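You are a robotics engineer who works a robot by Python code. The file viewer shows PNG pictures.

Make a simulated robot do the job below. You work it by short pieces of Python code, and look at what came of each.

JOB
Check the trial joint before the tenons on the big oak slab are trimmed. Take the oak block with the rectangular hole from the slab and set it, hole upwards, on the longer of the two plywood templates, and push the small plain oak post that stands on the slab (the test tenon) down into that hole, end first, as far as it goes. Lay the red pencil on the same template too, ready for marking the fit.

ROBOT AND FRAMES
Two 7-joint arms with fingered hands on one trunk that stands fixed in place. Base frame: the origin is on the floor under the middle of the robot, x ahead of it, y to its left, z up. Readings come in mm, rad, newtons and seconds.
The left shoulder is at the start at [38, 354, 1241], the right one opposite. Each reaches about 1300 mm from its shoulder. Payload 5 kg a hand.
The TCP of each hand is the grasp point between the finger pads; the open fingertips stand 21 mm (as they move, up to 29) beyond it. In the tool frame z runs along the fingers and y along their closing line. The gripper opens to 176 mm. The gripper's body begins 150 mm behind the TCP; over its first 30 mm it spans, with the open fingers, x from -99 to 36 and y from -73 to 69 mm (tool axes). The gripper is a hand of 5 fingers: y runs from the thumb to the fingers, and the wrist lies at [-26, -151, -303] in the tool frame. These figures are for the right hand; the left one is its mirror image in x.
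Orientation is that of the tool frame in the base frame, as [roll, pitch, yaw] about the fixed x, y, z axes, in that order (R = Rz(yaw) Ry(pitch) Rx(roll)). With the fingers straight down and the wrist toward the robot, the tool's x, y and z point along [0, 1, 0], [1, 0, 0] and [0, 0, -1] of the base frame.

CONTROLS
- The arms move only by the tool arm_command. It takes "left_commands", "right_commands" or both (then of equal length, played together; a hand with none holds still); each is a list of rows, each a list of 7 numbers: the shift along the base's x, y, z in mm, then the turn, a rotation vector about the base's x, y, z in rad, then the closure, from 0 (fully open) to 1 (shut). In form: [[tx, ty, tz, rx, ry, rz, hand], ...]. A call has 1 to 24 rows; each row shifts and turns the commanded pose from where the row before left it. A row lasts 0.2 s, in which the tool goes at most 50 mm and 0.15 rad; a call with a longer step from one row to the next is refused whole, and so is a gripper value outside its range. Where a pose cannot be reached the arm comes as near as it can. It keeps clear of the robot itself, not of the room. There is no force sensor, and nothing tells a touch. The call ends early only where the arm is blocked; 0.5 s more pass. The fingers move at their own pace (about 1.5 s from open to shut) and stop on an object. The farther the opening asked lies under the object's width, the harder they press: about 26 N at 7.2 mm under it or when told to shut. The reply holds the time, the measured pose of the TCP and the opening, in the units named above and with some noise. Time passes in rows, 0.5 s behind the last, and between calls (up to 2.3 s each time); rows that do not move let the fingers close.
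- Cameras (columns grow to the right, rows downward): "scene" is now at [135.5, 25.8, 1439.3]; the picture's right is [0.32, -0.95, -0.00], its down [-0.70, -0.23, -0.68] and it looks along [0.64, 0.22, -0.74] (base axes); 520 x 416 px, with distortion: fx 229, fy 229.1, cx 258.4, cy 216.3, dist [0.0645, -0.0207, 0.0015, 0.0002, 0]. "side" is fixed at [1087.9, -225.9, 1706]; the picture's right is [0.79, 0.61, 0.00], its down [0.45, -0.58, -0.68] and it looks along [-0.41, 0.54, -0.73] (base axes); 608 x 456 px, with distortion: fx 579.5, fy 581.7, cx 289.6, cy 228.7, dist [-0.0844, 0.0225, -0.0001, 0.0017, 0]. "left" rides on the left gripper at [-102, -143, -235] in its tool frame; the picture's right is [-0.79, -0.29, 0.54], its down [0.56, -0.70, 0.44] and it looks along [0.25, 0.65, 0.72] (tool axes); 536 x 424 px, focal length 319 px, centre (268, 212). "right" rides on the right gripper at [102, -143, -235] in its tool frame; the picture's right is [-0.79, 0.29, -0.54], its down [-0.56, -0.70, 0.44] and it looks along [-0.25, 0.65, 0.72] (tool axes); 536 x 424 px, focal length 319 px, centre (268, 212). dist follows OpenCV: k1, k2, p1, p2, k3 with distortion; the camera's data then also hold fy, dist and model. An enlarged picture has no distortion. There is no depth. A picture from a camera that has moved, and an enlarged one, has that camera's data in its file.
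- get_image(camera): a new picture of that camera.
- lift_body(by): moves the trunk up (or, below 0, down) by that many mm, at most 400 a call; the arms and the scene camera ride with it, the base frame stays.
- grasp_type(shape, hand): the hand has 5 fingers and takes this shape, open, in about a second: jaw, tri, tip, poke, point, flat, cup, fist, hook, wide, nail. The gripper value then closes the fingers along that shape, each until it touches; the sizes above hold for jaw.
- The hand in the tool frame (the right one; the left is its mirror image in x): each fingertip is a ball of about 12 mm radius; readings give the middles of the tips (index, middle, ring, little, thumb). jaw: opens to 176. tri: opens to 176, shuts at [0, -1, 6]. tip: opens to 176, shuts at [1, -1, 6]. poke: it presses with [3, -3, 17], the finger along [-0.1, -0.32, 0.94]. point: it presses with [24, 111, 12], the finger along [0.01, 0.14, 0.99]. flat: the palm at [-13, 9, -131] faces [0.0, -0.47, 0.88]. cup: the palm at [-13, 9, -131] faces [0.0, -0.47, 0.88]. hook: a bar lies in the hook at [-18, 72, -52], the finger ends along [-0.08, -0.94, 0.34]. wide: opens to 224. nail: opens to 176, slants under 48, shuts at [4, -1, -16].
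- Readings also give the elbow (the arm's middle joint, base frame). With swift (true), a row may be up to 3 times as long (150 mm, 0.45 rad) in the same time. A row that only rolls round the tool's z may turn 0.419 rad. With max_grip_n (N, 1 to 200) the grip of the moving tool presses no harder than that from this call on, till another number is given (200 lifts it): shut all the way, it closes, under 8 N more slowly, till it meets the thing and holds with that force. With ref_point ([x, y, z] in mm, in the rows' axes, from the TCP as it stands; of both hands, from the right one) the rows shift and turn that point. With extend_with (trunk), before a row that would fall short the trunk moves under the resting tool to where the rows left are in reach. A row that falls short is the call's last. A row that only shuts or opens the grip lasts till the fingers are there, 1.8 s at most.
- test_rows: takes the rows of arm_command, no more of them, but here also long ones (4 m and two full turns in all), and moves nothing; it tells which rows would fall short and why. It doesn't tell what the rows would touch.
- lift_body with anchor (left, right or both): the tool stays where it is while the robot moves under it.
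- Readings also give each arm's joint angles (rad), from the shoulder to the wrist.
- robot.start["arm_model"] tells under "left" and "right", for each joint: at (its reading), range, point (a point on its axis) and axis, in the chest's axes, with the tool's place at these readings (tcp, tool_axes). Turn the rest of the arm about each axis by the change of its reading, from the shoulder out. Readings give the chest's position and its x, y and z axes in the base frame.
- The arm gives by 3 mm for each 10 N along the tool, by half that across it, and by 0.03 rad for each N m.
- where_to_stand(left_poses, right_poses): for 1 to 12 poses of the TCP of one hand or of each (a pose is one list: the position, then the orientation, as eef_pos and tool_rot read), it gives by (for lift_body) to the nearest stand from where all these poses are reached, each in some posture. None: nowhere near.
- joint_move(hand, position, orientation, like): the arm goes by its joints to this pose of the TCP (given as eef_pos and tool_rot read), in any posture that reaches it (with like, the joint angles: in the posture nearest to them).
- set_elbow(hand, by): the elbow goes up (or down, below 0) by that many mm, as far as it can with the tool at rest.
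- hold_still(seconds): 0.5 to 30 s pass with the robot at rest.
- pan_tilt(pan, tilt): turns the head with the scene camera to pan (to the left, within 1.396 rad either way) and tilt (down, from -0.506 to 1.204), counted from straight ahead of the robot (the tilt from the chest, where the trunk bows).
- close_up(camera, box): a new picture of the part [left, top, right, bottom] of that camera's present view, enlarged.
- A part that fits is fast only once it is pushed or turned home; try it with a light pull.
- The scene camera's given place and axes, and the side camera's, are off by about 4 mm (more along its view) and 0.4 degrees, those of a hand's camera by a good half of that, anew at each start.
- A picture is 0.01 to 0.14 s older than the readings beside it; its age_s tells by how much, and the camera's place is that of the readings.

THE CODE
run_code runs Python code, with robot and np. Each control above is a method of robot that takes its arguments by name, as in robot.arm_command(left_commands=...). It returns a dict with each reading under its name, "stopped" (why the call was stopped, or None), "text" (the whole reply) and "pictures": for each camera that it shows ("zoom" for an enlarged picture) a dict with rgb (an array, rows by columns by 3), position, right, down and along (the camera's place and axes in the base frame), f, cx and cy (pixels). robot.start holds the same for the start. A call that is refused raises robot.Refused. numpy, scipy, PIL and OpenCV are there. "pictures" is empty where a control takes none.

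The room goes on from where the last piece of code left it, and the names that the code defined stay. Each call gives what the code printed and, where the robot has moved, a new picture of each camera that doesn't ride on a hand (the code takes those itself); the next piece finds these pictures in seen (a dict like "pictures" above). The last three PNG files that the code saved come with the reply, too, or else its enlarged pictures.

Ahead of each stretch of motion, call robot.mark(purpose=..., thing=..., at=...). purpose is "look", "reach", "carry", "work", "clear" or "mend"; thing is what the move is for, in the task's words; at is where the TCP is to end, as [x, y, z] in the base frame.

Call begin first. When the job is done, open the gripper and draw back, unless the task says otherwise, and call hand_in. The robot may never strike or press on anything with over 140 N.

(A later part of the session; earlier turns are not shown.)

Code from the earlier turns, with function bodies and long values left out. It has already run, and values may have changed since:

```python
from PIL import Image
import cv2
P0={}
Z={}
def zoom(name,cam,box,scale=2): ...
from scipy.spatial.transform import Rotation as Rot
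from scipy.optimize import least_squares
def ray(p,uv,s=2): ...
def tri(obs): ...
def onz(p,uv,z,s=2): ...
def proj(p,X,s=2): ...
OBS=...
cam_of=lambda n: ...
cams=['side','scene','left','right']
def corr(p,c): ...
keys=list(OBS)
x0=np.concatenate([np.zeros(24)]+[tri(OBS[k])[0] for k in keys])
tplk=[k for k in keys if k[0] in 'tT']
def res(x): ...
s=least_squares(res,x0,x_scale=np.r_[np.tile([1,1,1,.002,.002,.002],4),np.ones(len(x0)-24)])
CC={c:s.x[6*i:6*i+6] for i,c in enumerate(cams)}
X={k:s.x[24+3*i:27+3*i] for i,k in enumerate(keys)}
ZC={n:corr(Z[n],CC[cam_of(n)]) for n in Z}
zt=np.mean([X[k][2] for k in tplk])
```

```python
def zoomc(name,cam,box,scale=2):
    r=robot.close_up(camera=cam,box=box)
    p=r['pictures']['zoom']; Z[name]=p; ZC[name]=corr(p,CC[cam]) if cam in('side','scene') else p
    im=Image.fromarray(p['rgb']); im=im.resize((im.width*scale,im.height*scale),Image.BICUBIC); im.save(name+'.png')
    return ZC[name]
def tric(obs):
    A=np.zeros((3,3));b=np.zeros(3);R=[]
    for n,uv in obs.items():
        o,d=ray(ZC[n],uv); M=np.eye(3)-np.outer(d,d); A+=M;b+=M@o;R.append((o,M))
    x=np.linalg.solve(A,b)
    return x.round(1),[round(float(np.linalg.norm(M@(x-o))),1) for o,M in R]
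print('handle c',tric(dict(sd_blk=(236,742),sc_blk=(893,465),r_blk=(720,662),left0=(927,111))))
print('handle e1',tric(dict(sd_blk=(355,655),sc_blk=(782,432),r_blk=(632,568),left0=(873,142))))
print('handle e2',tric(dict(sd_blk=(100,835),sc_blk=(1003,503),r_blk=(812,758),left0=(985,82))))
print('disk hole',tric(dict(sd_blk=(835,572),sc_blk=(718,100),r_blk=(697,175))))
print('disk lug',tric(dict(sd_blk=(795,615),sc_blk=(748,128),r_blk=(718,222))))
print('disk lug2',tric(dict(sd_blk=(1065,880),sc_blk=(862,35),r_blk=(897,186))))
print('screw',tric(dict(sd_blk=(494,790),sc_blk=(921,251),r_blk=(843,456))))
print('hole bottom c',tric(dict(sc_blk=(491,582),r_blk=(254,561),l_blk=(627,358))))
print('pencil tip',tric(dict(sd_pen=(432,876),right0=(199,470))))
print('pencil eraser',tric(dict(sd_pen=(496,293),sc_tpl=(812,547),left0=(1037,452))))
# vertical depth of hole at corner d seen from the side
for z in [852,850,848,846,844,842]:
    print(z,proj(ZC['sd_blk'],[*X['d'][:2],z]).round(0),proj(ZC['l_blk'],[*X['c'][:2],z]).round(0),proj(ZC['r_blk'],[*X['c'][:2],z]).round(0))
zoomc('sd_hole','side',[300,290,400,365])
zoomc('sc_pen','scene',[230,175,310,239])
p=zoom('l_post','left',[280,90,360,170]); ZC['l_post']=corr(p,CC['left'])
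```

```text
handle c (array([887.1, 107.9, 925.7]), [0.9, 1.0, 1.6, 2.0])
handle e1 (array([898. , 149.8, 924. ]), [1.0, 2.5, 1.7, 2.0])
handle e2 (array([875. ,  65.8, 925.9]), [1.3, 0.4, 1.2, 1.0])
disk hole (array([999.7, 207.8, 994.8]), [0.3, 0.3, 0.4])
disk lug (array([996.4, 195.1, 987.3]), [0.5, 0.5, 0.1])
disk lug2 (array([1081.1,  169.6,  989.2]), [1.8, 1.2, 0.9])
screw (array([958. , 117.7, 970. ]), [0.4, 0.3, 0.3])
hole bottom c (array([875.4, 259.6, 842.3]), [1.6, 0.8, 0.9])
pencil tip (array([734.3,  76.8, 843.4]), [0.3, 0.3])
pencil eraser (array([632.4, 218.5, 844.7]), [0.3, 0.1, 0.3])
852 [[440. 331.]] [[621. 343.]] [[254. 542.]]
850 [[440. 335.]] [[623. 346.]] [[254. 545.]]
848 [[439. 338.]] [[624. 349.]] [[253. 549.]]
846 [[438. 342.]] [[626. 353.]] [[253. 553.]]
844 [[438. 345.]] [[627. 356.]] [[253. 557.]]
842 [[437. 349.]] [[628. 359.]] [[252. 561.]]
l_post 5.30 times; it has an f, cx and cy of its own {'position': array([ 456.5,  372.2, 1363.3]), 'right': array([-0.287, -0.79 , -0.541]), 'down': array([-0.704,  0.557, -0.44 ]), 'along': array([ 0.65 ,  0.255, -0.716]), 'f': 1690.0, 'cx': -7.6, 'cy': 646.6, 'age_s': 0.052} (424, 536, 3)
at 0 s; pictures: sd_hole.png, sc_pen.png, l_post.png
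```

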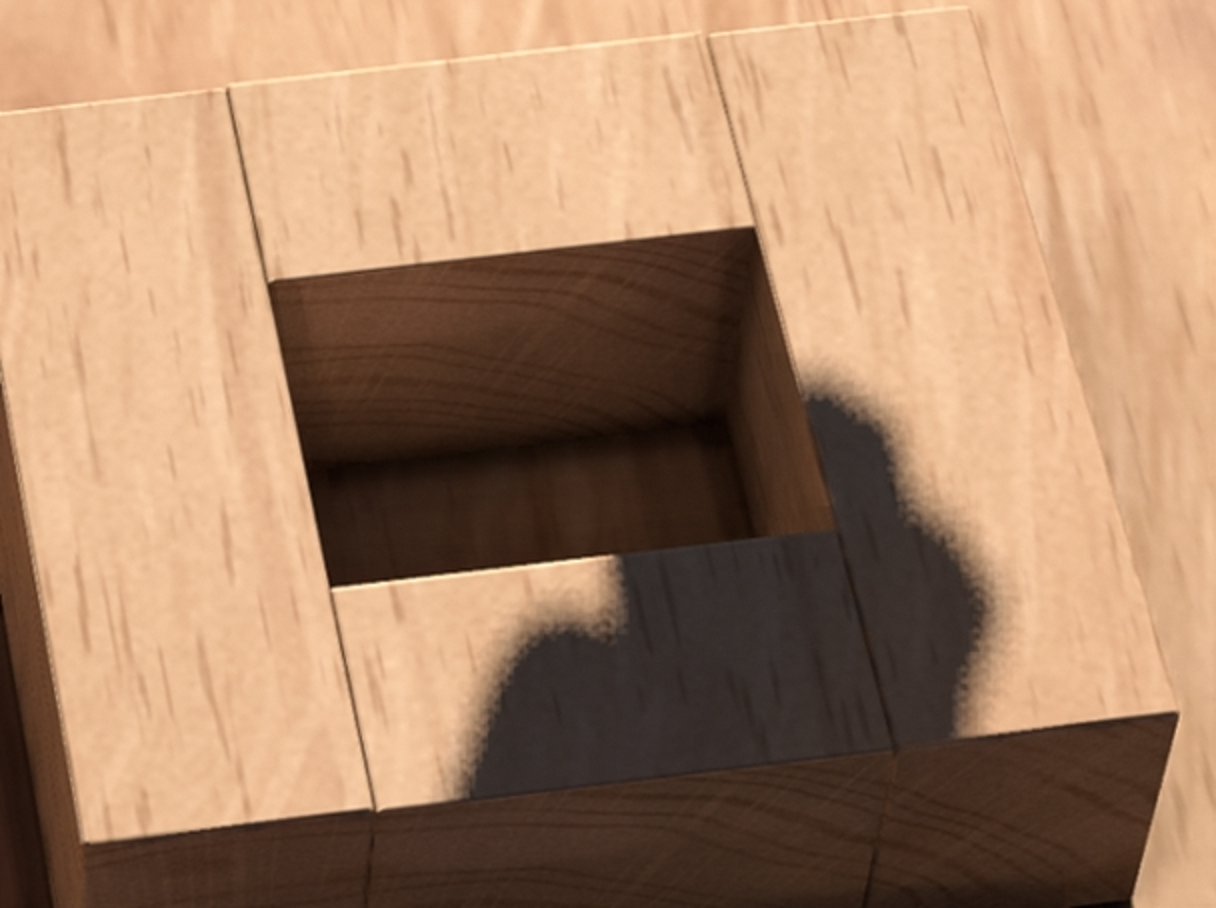

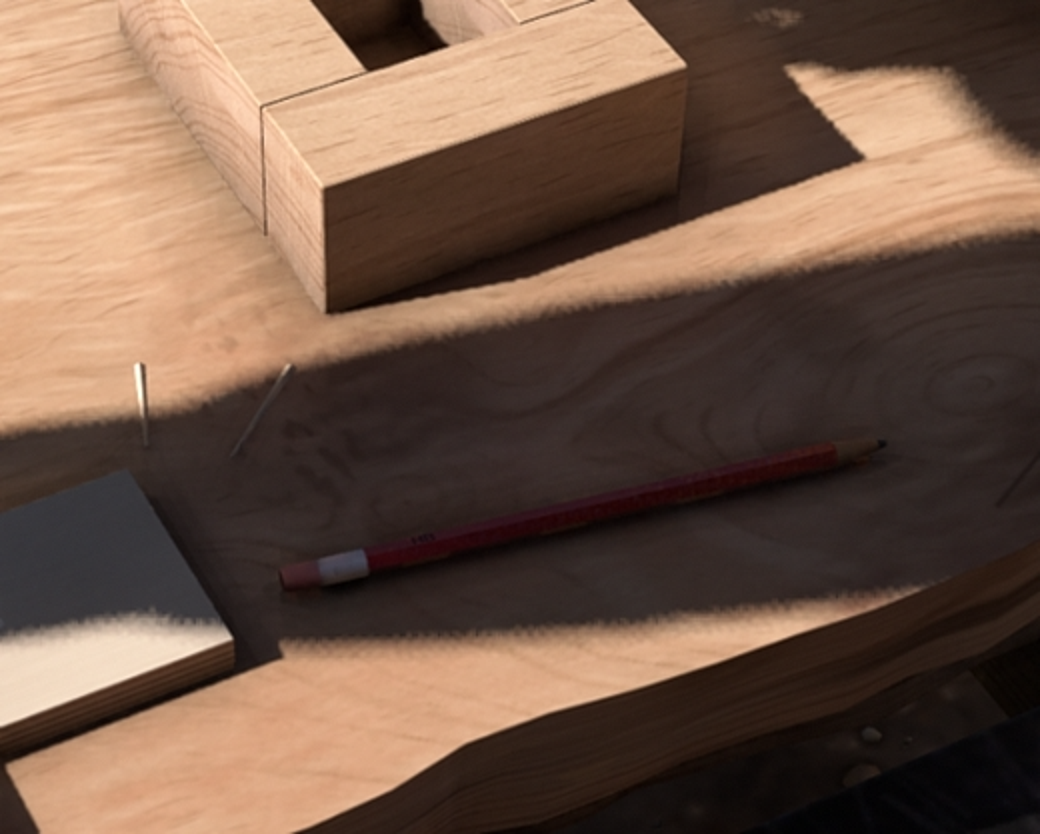

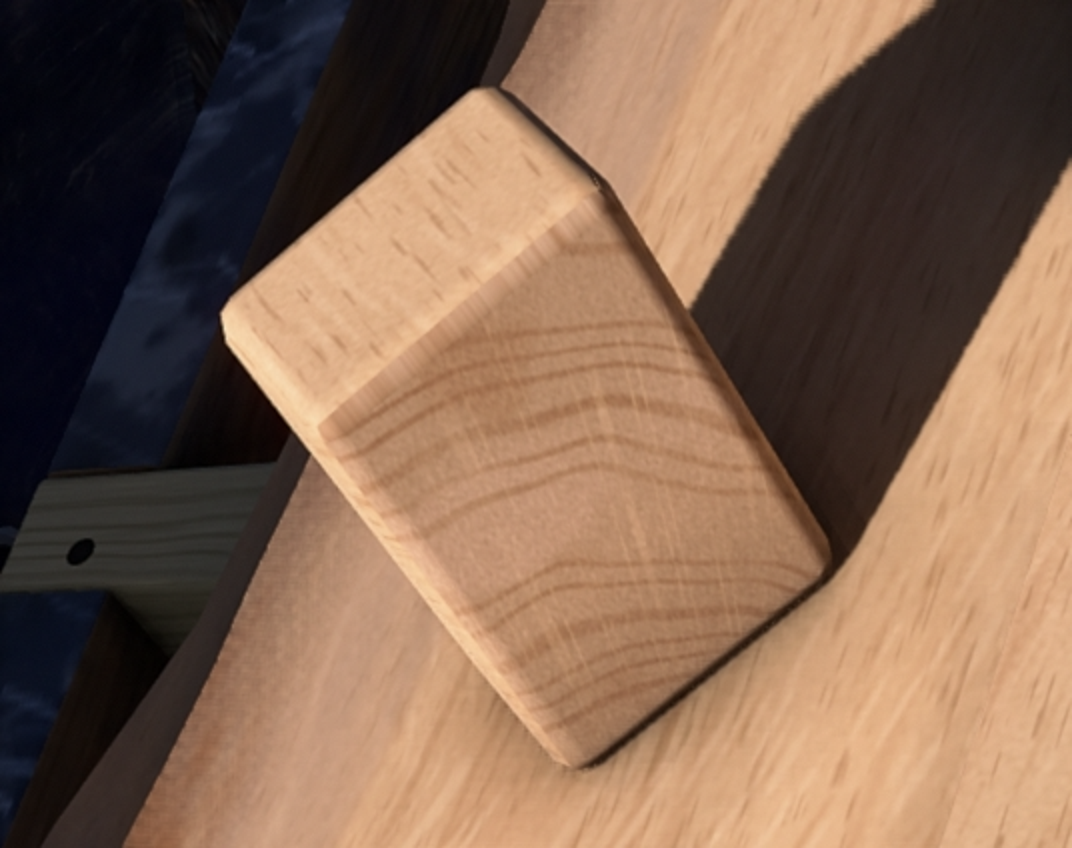

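```python
def Rdown(deg):
    a=np.radians(deg); y=np.array([np.cos(a),np.sin(a),0]); z=np.array([0,0,-1.]); x=np.cross(y,z)
    return Rot.from_matrix(np.stack([x,y,z],1))
def pose(r,h): return np.array(r[h+'_eef_pos'],float),Rot.from_euler('xyz',r[h+'_tool_rot'])
def rows_from(p0,R0,seq):
    out=[];p=np.array(p0,float);R=R0
    for q,Q,g in seq:
        q=np.array(q,float)
        out.append([*map(float,q-p),*map(float,(Q*R.inv()).as_rotvec()),float(g)]); p,R=q,Q
    return out
S=robot.start
pL,RL=pose(S,'left'); pR,RR=pose(S,'right')
cb=np.mean([X[k] for k in 'ABCD'],0); print(cb, np.mean([X[k] for k in 'abcd'],0))
seq=[((832,253,980),Rdown(45),0),((832,253,878),Rdown(45),0),((832,253,930),Rdown(45),0),((676,506,930),Rdown(45),0),((676,506,888),Rdown(45),0),((676,506,990),Rdown(45),0),((979,362,1020),Rdown(4),0),((979,362,935),Rdown(4),0),((979,362,1020),Rdown(4),0),((676,506,1020),Rdown(-45),0),((676,506,944),Rdown(-45),0)]
t=robot.test_rows(left_commands=rows_from(pL,RL,seq)); print(t['text'])
seq=[((683,148,920),Rdown(36),0),((683,148,840),Rdown(36),0),((683,148,900),Rdown(36),0),((520,349,900),Rdown(45),0),((520,349,850),Rdown(45),0)]
t=robot.test_rows(right_commands=rows_from(pR,RR,seq)); print(t['text'])
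```

```text
[832.014 253.074 889.613] [832.128 253.288 889.599]
every row is in reach
left fingertips at the last pose, as now bent (base frame): [[736.0, 428.0, 939.0], [757.0, 449.0, 938.0], [779.0, 469.0, 945.0], [796.0, 490.0, 977.0], [602.0, 578.0, 941.0]]
every row is in reach
right fingertips at the last pose, as now bent (base frame): [[581.0, 427.0, 844.0], [602.0, 406.0, 843.0], [624.0, 386.0, 850.0], [640.0, 365.0, 882.0], [447.0, 277.0, 846.0]]
at 0 s; pictures: scene, side
```

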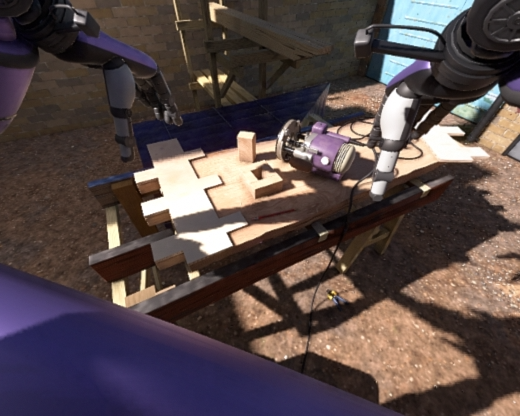

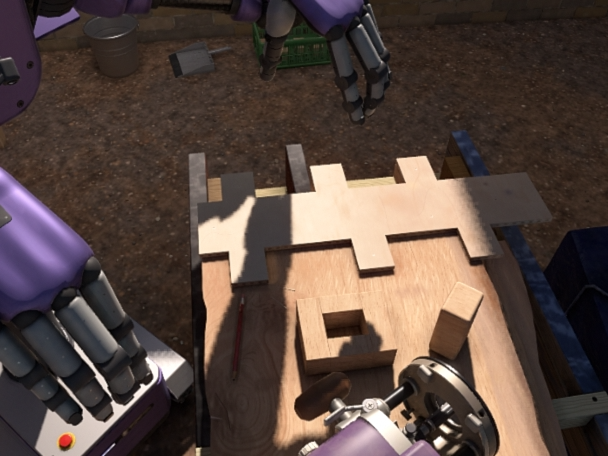

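```python
from scipy.interpolate import CubicSpline
from scipy.spatial.transform import Slerp
CMD={'left':[pL.copy(),RL,0.0],'right':[pR.copy(),RR,0.0]}
def plan(h,pts,R1=None,g1=None,step=42,rstep=0.12,n=None,rspan=(0,1),gspan=(0,1),ease=0.6,rad=40):
    """smooth path from the commanded pose through pts, corners rounded"""
    p0,R0,g0=CMD[h]; R1=R0 if R1 is None else R1; g1=g0 if g1 is None else g1
    W=[np.array(p0,float)]+[np.array(q,float) for q in pts]
    D=[W[0]]
    for i in range(1,len(W)-1):
        a,b,c=W[i-1],W[i],W[i+1]
        ra=min(rad,np.linalg.norm(b-a)*(0.5 if i>1 else 0.8)); rc=min(rad,np.linalg.norm(c-b)*(0.5 if i<len(W)-2 else 0.8))
        s_=b+(a-b)/np.linalg.norm(a-b)*ra; e_=b+(c-b)/np.linalg.norm(c-b)*rc
        for t in np.linspace(0,1,15): D.append((1-t)**2*s_+2*t*(1-t)*b+t*t*e_)
    D.append(W[-1]); D=np.array(D)
    L=np.r_[0,np.cumsum(np.linalg.norm(np.diff(D,axis=0),axis=1)+1e-9)]
    sl=Slerp([0,1],Rot.concatenate([R0,R1]))
    for m in ([n] if n else range(1,49)):
        t=np.arange(1,m+1)/m; s_=(1-ease)*t+ease*(3*t*t-2*t**3)
        seq=[]
        for si in s_:
            q=[np.interp(si*L[-1],L,D[:,k]) for k in range(3)]
            fr=np.clip((si-rspan[0])/(rspan[1]-rspan[0]),0,1); fg=np.clip((si-gspan[0])/(gspan[1]-gspan[0]),0,1)
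            seq.append((np.array(q),sl(fr),g0+(g1-g0)*fg))
        rows=np.array(rows_from(p0,R0,seq))
        if np.linalg.norm(rows[:,:3],axis=1).max()<=step and np.linalg.norm(rows[:,3:6],axis=1).max()<=rstep: break
    return seq
LAST={}
def show(r,h):
    p,R=pose(r,h); y=R.as_matrix()[:,1]; z=R.as_matrix()[:,2]
    print(h,'t',r['time_s'],'stopped',r['stopped'],'pos',p,'cmd',CMD[h][0].round(1),'yaw',np.degrees(np.arctan2(y[1],y[0])).round(2),'z',z,'gap',r[h+'_finger_gap'])
    print('  tips',r[h+'_fingertips'],'\n  q',r[h+'_joint angles'],'elbow',r[h+'_elbow'],'chest',r['chest position'])
def go(h,seq,**kw):
    rows=rows_from(CMD[h][0],CMD[h][1],seq)
    assert len(rows)<=24,len(rows)
    r=robot.arm_command(**{h+'_commands':rows},**kw)
    CMD[h]=[np.array(seq[-1][0],float),seq[-1][1],seq[-1][2]]
    LAST['r']=r; show(r,h)
    if r['stopped']: print(r['text'])
    return r
def hand(name,cam,scale=2):
    p=robot.get_image(camera=cam)['pictures'][cam]; Z[name]=p; ZC[name]=p
    im=Image.fromarray(p['rgb']); im.resize((im.width*scale,im.height*scale),Image.BICUBIC).save(name+'.png'); return p
seq=plan('left',[(828,251,1010),(832,253,940)],R1=Rdown(45),rspan=(0,0.8),rad=70)
print(len(seq), robot.test_rows(left_commands=rows_from(*CMD['left'][:2],seq))['text'])
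robot.mark(purpose='reach',thing='oak block with the rectangular hole',at=[832,253,878])
r=go('left',seq)
hand('l1','left'); zoomc('sd1','side',[230,180,510,390])
```

```text
13 every row is in reach
left fingertips at the last pose, as now bent (base frame): [[908.0, 316.0, 935.0], [887.0, 338.0, 934.0], [867.0, 359.0, 941.0], [846.0, 376.0, 973.0], [758.0, 182.0, 937.0]]
left t 3.9 stopped None pos [828.5 254.4 940.7] cmd [832. 253. 940.] yaw 44.93 z [-0.     0.003 -1.   ] gap 175.5
  tips [[-10.9, 100.0, 6.4], [18.7, 99.9, 7.1], [48.1, 100.5, -0.4], [75.4, 97.9, -32.8], [0.2, -100.5, 4.2]] 
  q [1.691, 0.543, -1.62, 1.742, 0.997, -1.787, 1.923] elbow [483.3, 580.7, 1265.7] chest [35.5, 0.0, 1245.0]
at 4 s; pictures: scene, side, l1.png, sd1.png
```

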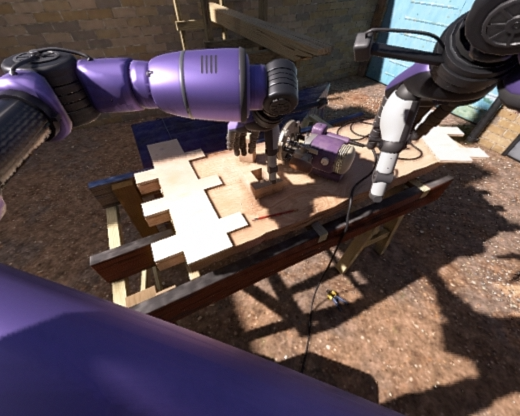

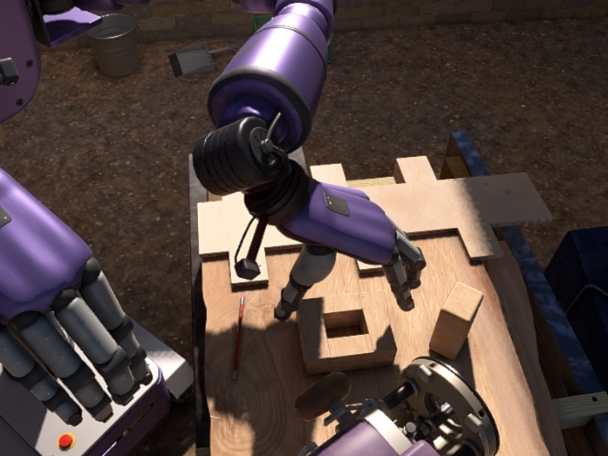

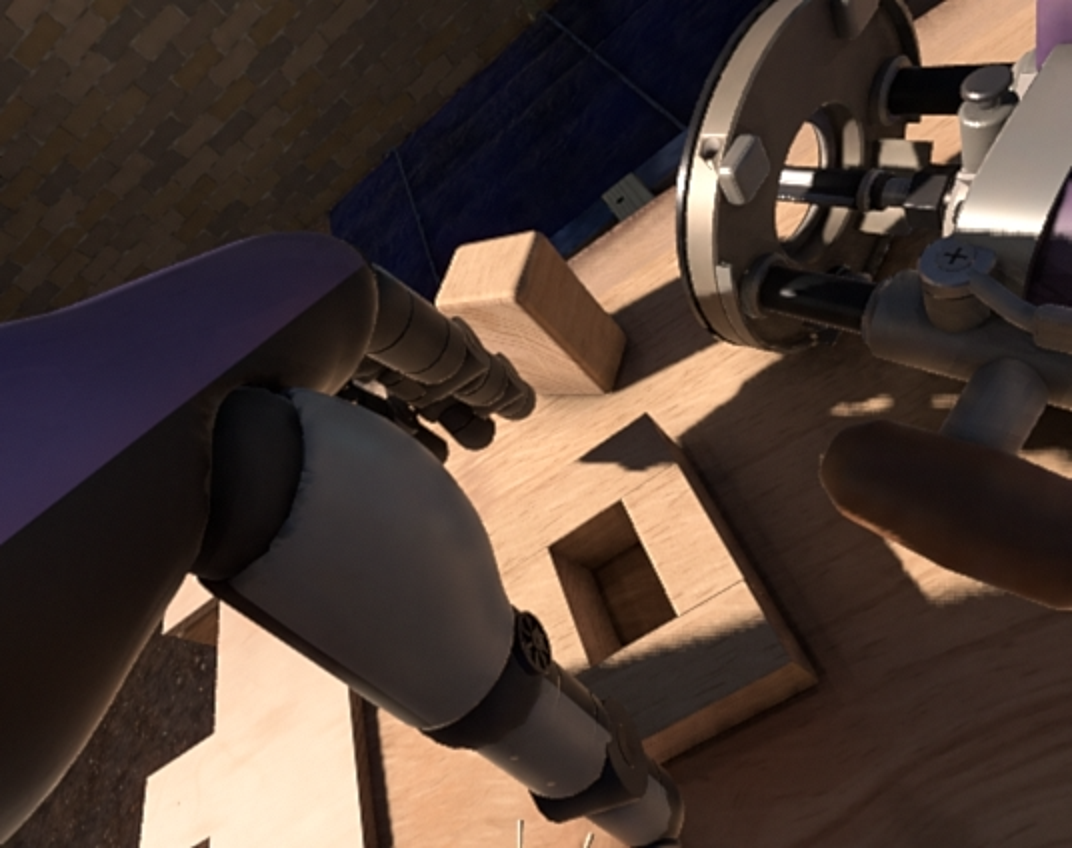

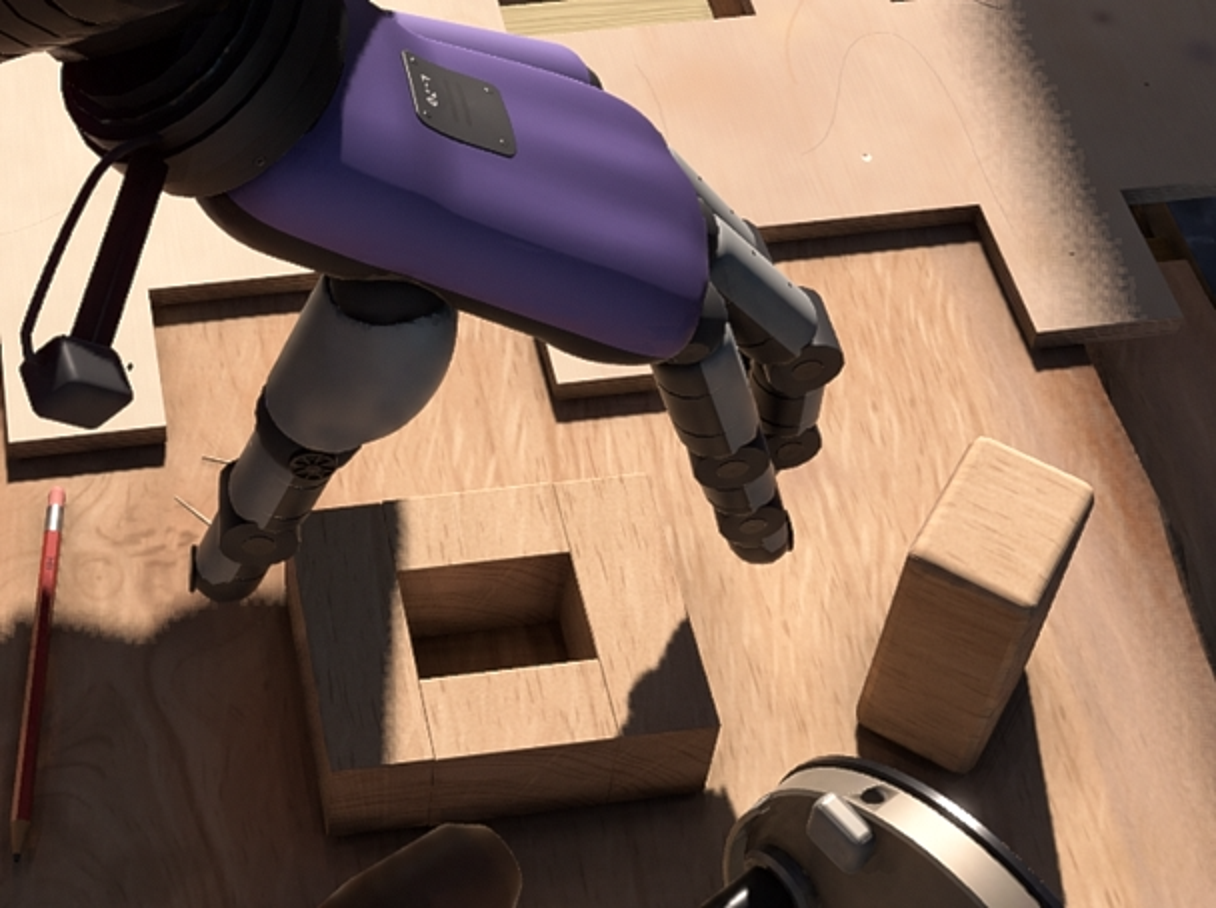

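```python
r=robot.get_image(camera='left'); print(r.keys()); print(r['text'])
p=r['pictures']['left']
print(p['position'],Z['l1']['position'])
p_,R_=pose(LAST['r'],'left'); print(p_+R_.apply([-102,-143,-235]))
tips=p_+R_.apply(np.array(LAST['r']['left_fingertips']))
print(proj(ZC['sd1'],tips)); print(proj(ZC['l1'],tips))
for k,uv in dict(B=(812,671),C=(647,413),b=(679,616),c=(622,500),d=(549,546)).items():
    print(k,proj(ZC['l1'],X[k]),uv,onz(ZC['l1'],uv,889.6)-X[k])
zoomc('l1z','left',[200,100,420,380]);
```

```text
dict_keys(['stopped', 'text', 'taken', 'pictures'])
taken
[ 800.9   80.4 1175.5] [ 800.9   80.4 1175.5]
[ 799.368   80.597 1175.267]
[[763.459 537.401]
 [742.64  475.662]
 [727.359 403.856]
 [714.203 298.244]
 [233.203 567.808]]
[[514.048 402.953]
 [473.97  433.184]
 [426.265 455.289]
 [349.914 461.929]
 [636.981 805.684]]
B [[786.99  669.051]] (812, 671) [ 2.467 -9.241 -0.185]
C [[642.727 417.712]] (647, 413) [ 3.101 -1.757  0.169]
b [[675.267 622.318]] (679, 616) [ 3.27  -0.861 -0.013]
c [[618.678 504.411]] (622, 500) [ 2.752 -1.128  0.09 ]
d [[544.158 552.164]] (549, 546) [ 4.025 -1.652 -0.019]
at 4 s; pictures: l1z.png
```

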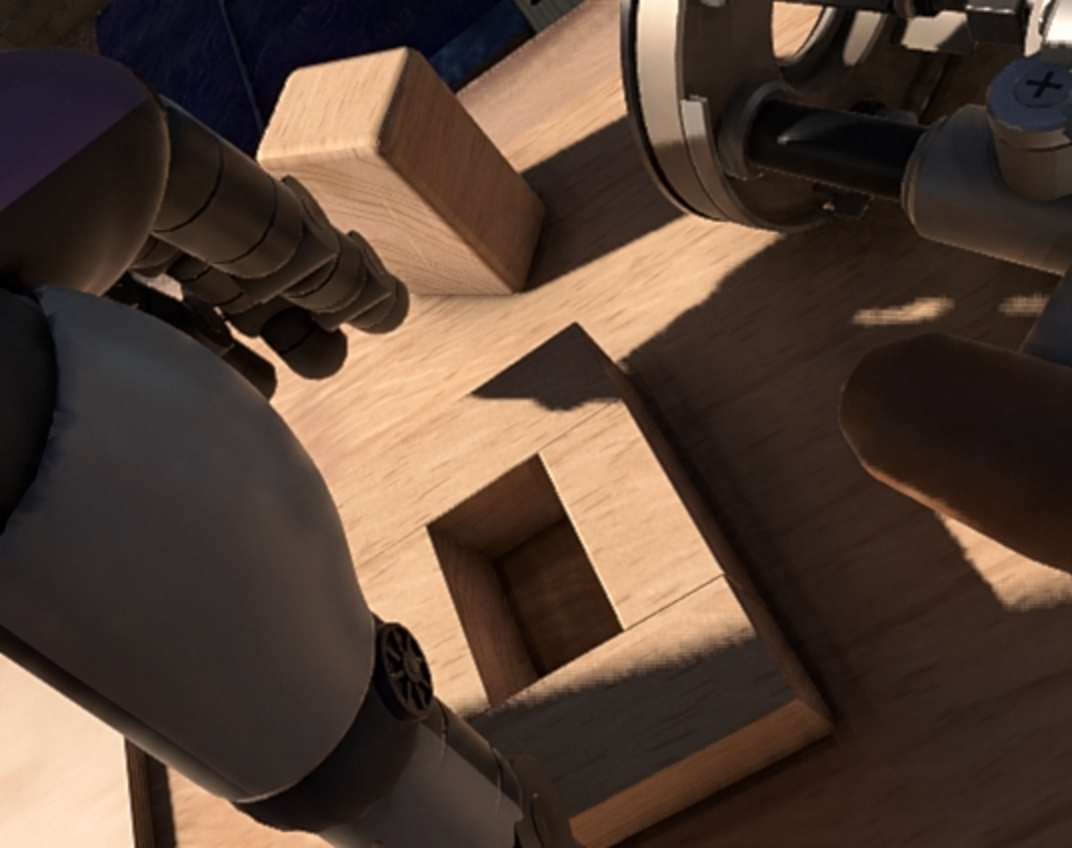

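```python
seq=plan('left',[(833,253,877)],step=25)
r=go('left',seq)
p,R,g=CMD['left']
r=go('left',[(p,R,0.3),(p,R,0.3)])
hand('l2','left'); zoomc('sd2','side',[230,200,470,380])
```

```text
left t 5.1 stopped None pos [831.7 255.1 877.8] cmd [833. 253. 877.] yaw 44.93 z [-0.002  0.004 -1.   ] gap 175.5
  tips [[-10.9, 100.0, 6.4], [18.7, 99.9, 7.1], [48.1, 100.5, -0.4], [75.4, 97.9, -32.8], [0.2, -100.5, 4.2]] 
  q [1.646, 0.538, -1.674, 1.73, 0.951, -1.726, 1.962] elbow [485.4, 578.0, 1237.3] chest [35.8, 0.2, 1239.9]
left t 6.9 stopped None pos [830.2 254.2 876.4] cmd [833. 253. 877.] yaw 44.82 z [ 0.     0.006 -1.   ] gap 144.2
  tips [[-10.1, 86.5, 6.9], [19.0, 86.4, 7.2], [47.6, 78.9, 0.0], [74.0, 81.2, -23.9], [1.1, -84.7, 5.1]] 
  q [1.644, 0.538, -1.676, 1.731, 0.948, -1.726, 1.962] elbow [485.4, 578.0, 1237.3] chest [35.6, -0.1, 1240.7]
at 7 s; pictures: scene, side, l2.png, sd2.png
```

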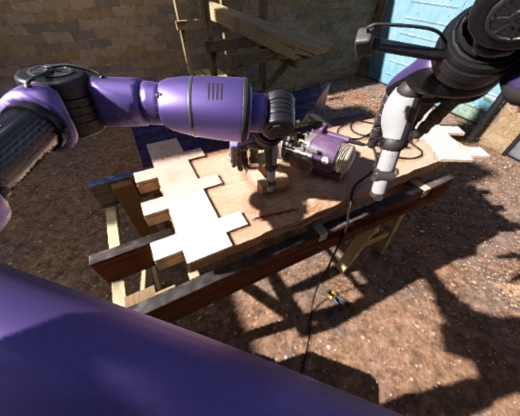

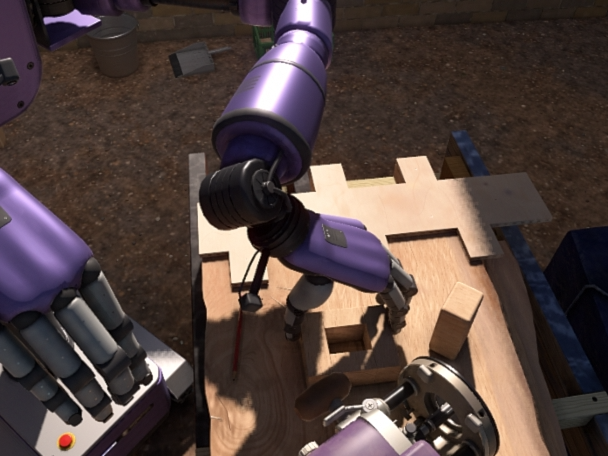

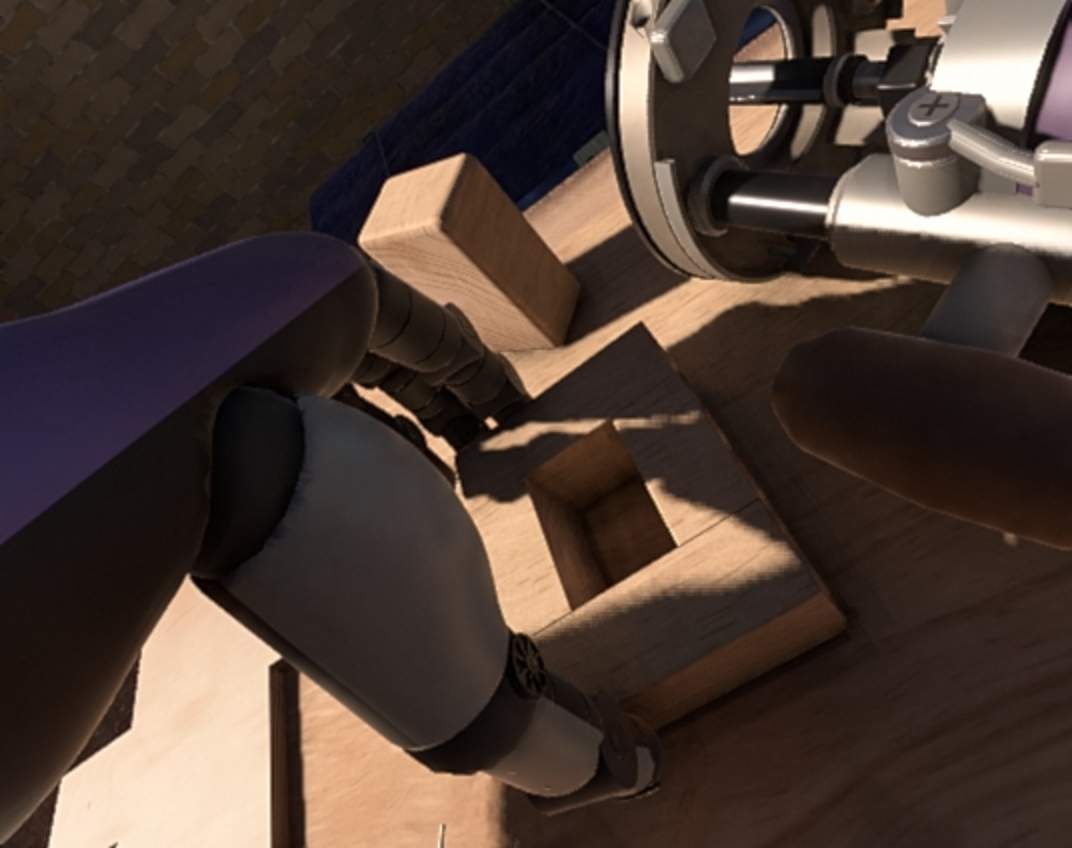

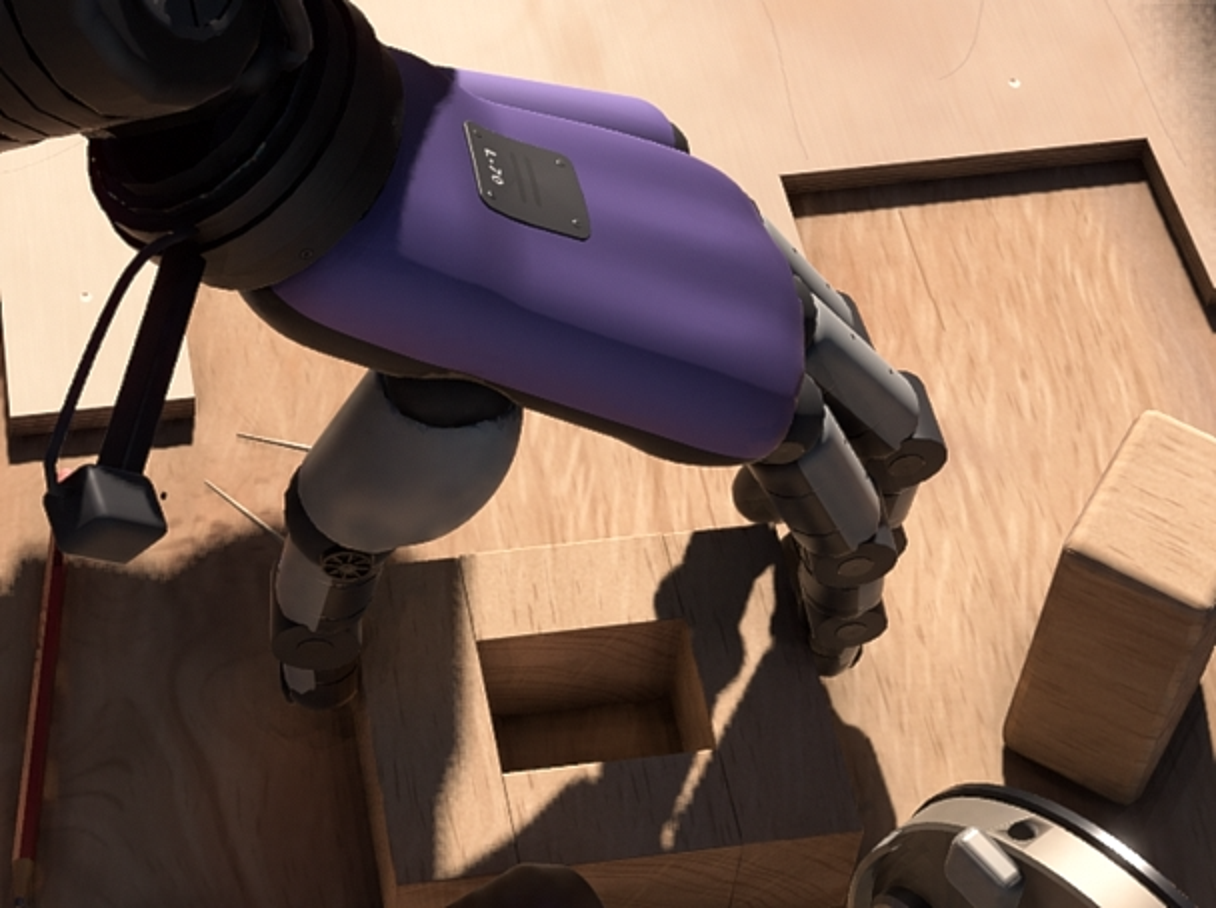

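```python
tc=np.mean([X[k] for k in ['t7','t8','t19','t22']],0); print('template spot',tc)
for k,uv in dict(a=(478,640),b=(502,772),c=(713,749),d=(689,618)).items(): print(k,onz(ZC['sd2'],uv,889.6)-X[k])
robot.mark(purpose='carry',thing='oak block with the rectangular hole',at=[676,506,887])
seq=plan('left',[(831,254,932),(680,500,932),(677,505,910)],rad=35,step=36)
print(len(seq))
r=go('left',seq)
hand('l3','left'); zoomc('sd3','side',[230,90,470,270]); zoomc('sc3','scene',[120,125,260,237])
```

```text
template spot [676.107 505.899 851.463]
a [ 20.019 -20.59   -0.054]
b [ 19.054 -20.751  -0.013]
c [ 18.925 -22.124   0.09 ]
d [ 21.472 -20.039  -0.019]
13
left t 10.1 stopped None pos [675.4 506.2 911. ] cmd [677. 505. 910.] yaw 45.05 z [-0.006  0.007 -1.   ] gap 143.0
  tips [[-9.8, 84.5, 6.9], [20.7, 85.8, 6.1], [47.6, 78.9, 0.0], [74.0, 81.2, -23.9], [0.0, -83.3, 5.1]] 
  q [1.672, 1.155, -1.667, 2.204, 0.908, -1.677, 1.817] elbow [270.3, 795.0, 1251.5] chest [34.6, 0.8, 1247.0]
at 10 s; pictures: scene, side, l3.png, sd3.png, sc3.png
```

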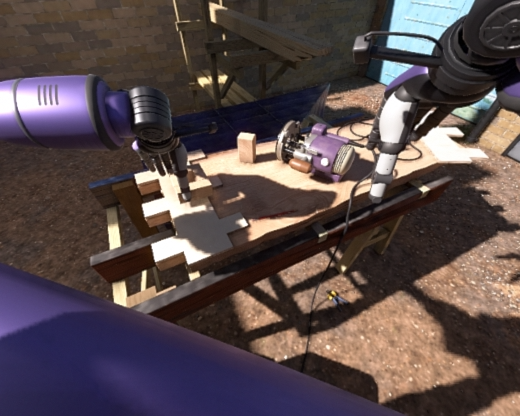

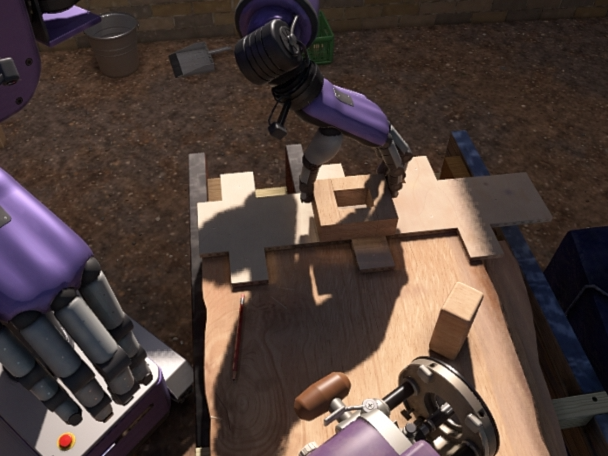

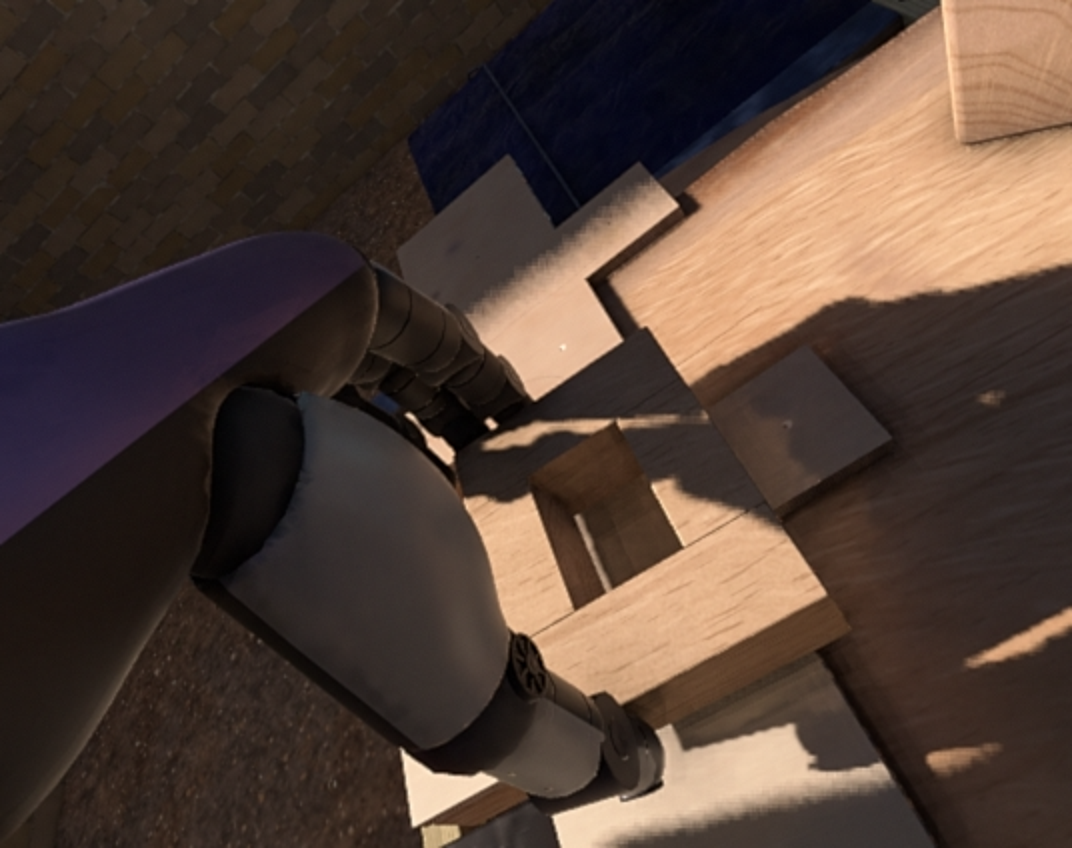

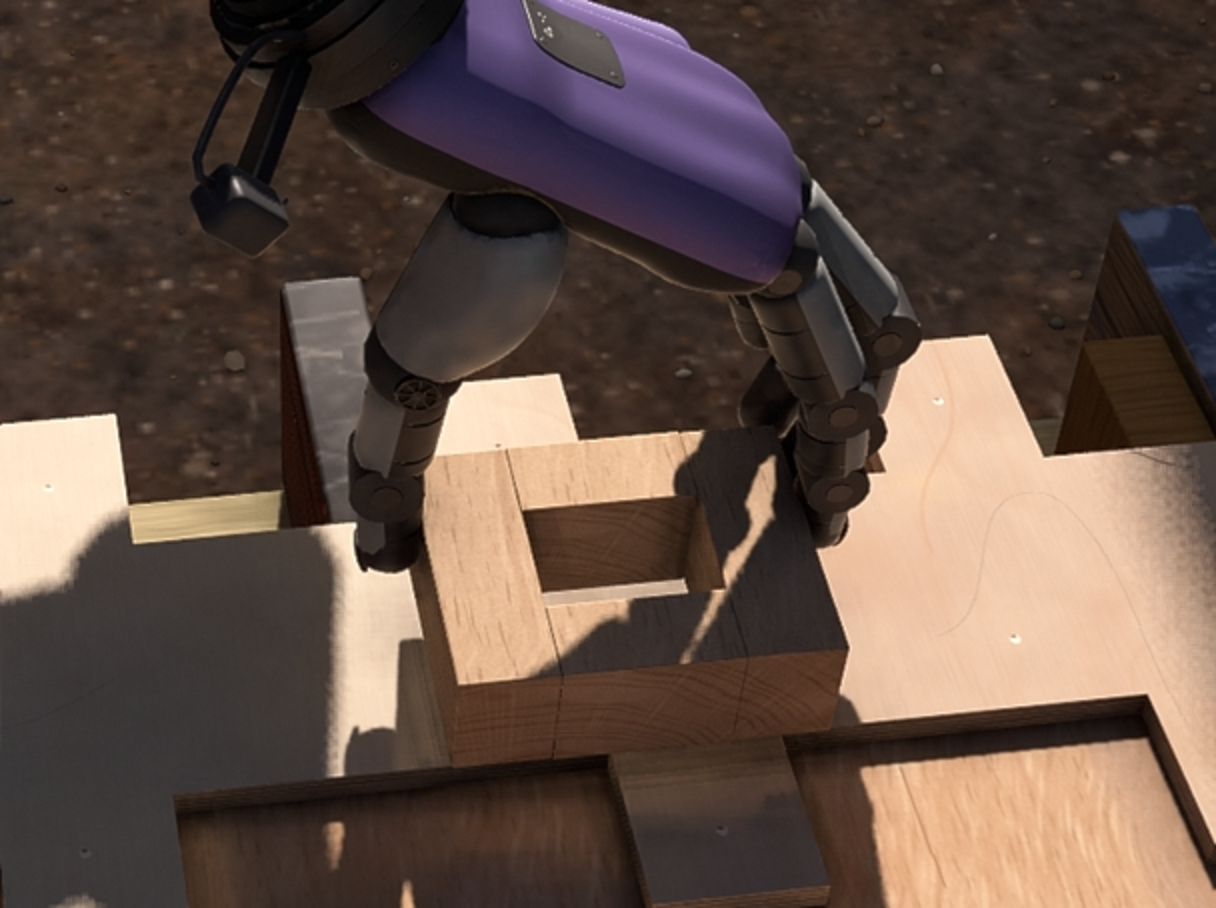

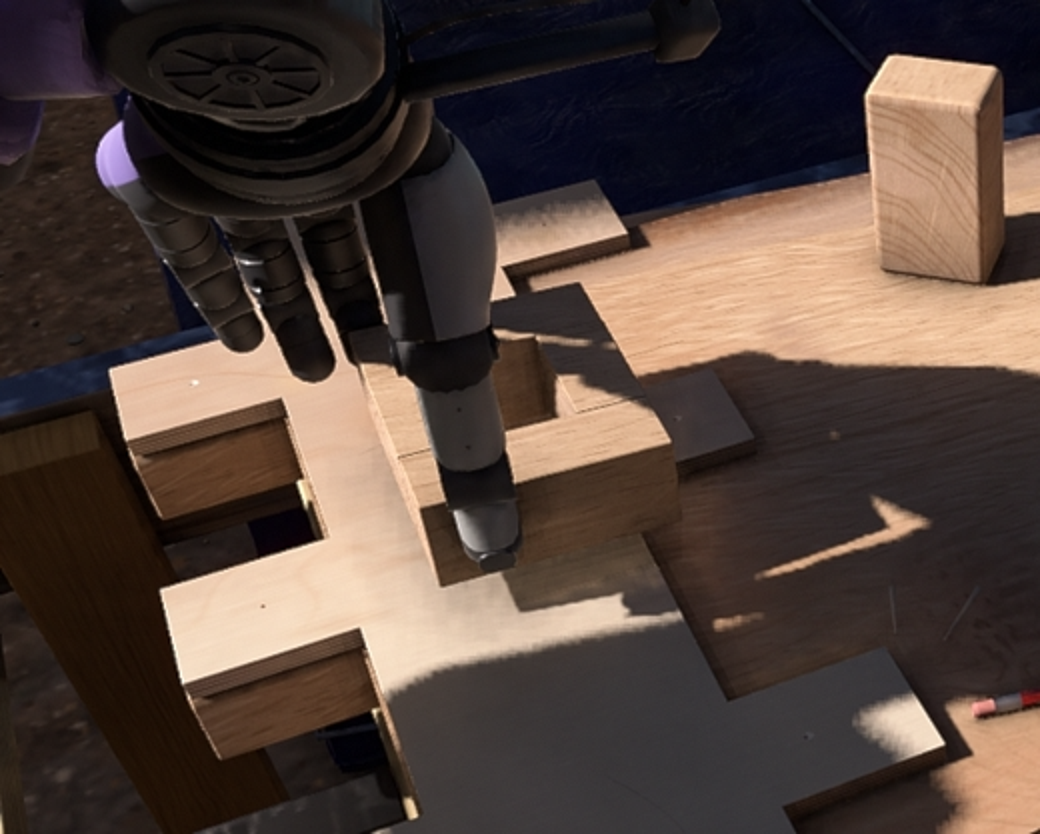

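```python
O3={
'A':dict(sd3=(424,457),sc3=(420,508)),
'B':dict(sd3=(459,685),sc3=(673,443),l3=(829,595)),
'C':dict(sd3=(848,648),sc3=(580,283),l3=(645,326)),
'D':dict(sd3=(787,424),sc3=(350,331)),
'a':dict(sd3=(524,511),l3=(575,609)),
'b':dict(sd3=(546,606),sc3=(577,413),l3=(683,547)),
'c':dict(sd3=(725,588),sc3=(535,336),l3=(616,422)),
'd':dict(sd3=(696,494),l3=(531,484)),
'B0':dict(sd3=(452,767),sc3=(679,518),l3=(850,630)),
't9':dict(sd3=(1147,695),sc3=(502,268),l3=(586,278)),
't6':dict(sd3=(174,795),sc3=(729,699)),
}
Y={}
for k,o in O3.items():
    Y[k],e=tric(o); print(k,Y[k],e)
print(X['t9'],X['t6'])
print(np.mean([Y[k] for k in 'ABCD'],0),np.mean([Y[k] for k in 'abcd'],0))
for a,b in ['AB','BC','CD','DA','ab','bc','cd','da']:
    v=Y[b]-Y[a]; print(a,b,np.linalg.norm(v).round(1),np.degrees(np.arctan2(v[1],v[0])).round(1))
print(tric(dict(sd2=(502,772),l2=(678,546))),tric(dict(sd2=(713,749),l2=(611,420))),tric(dict(sd2=(689,618),l2=(526,481))))
```

```text
A [605.5 474.  923.7] [1.8, 1.8]
B [687.4 386.8 919.8] [1.5, 1.4, 2.3]
C [791.  491.7 919.6] [0.8, 1.5, 2.1]
D [710.  578.3 924.5] [1.1, 1.1]
a [657.6 470.6 930. ] [1.0, 1.0]
b [690.8 439.  922.1] [1.5, 1.3, 2.5]
c [739.  488.  922.2] [0.9, 1.3, 1.9]
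d [704.  519.2 927.1] [1.0, 1.0]
B0 [685.3 389.1 871.9] [1.8, 1.3, 2.2]
t9 [873.8 602.2 852.3] [0.6, 1.9, 2.3]
t6 [597.3 324.9 852.7] [0.2, 0.2]
[872.84  602.673 851.503] [597.556 325.012 851.309]
[698.475 482.7   921.9  ] [697.85 479.2  925.35]
A B 119.7 -46.8
B C 147.4 45.4
C D 118.7 133.1
D A 147.6 -135.1
a b 46.5 -43.6
b c 68.7 45.5
c d 47.1 138.3
d a 67.3 -133.7
(array([847.3, 185. , 899.4]), [0.0, 0.0]) (array([895. , 234.3, 896.1]), [0.1, 0.1]) (array([861.6, 273.3, 890.9]), [1.4, 1.4])
at 10 s; pictures: none, as the robot has not moved
```

```python
robot.mark(purpose='carry',thing='oak block with the rectangular hole',at=[655,528,886.5])
seq=plan('left',[(655,528,900),(655,528,886.5)],rad=12,step=13)
print(len(seq))
r=go('left',seq)
hand('l4','left'); zoomc('sd4','side',[250,130,430,265]); zoomc('sc4','scene',[135,145,235,225])
```

```text
5
left t 11.6 stopped None pos [652.8 528.  889.1] cmd [655.  528.  886.5] yaw 44.93 z [ 0.007  0.003 -1.   ] gap 143.1
  tips [[-9.8, 84.5, 6.9], [20.7, 85.8, 6.1], [47.6, 78.9, 0.0], [74.0, 81.2, -23.9], [0.1, -86.2, 5.4]] 
  q [1.63, 1.229, -1.677, 2.248, 0.853, -1.635, 1.817] elbow [238.8, 810.2, 1241.3] chest [34.4, 0.7, 1247.0]
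at 12 s; pictures: scene, side, l4.png, sd4.png, sc4.png
```

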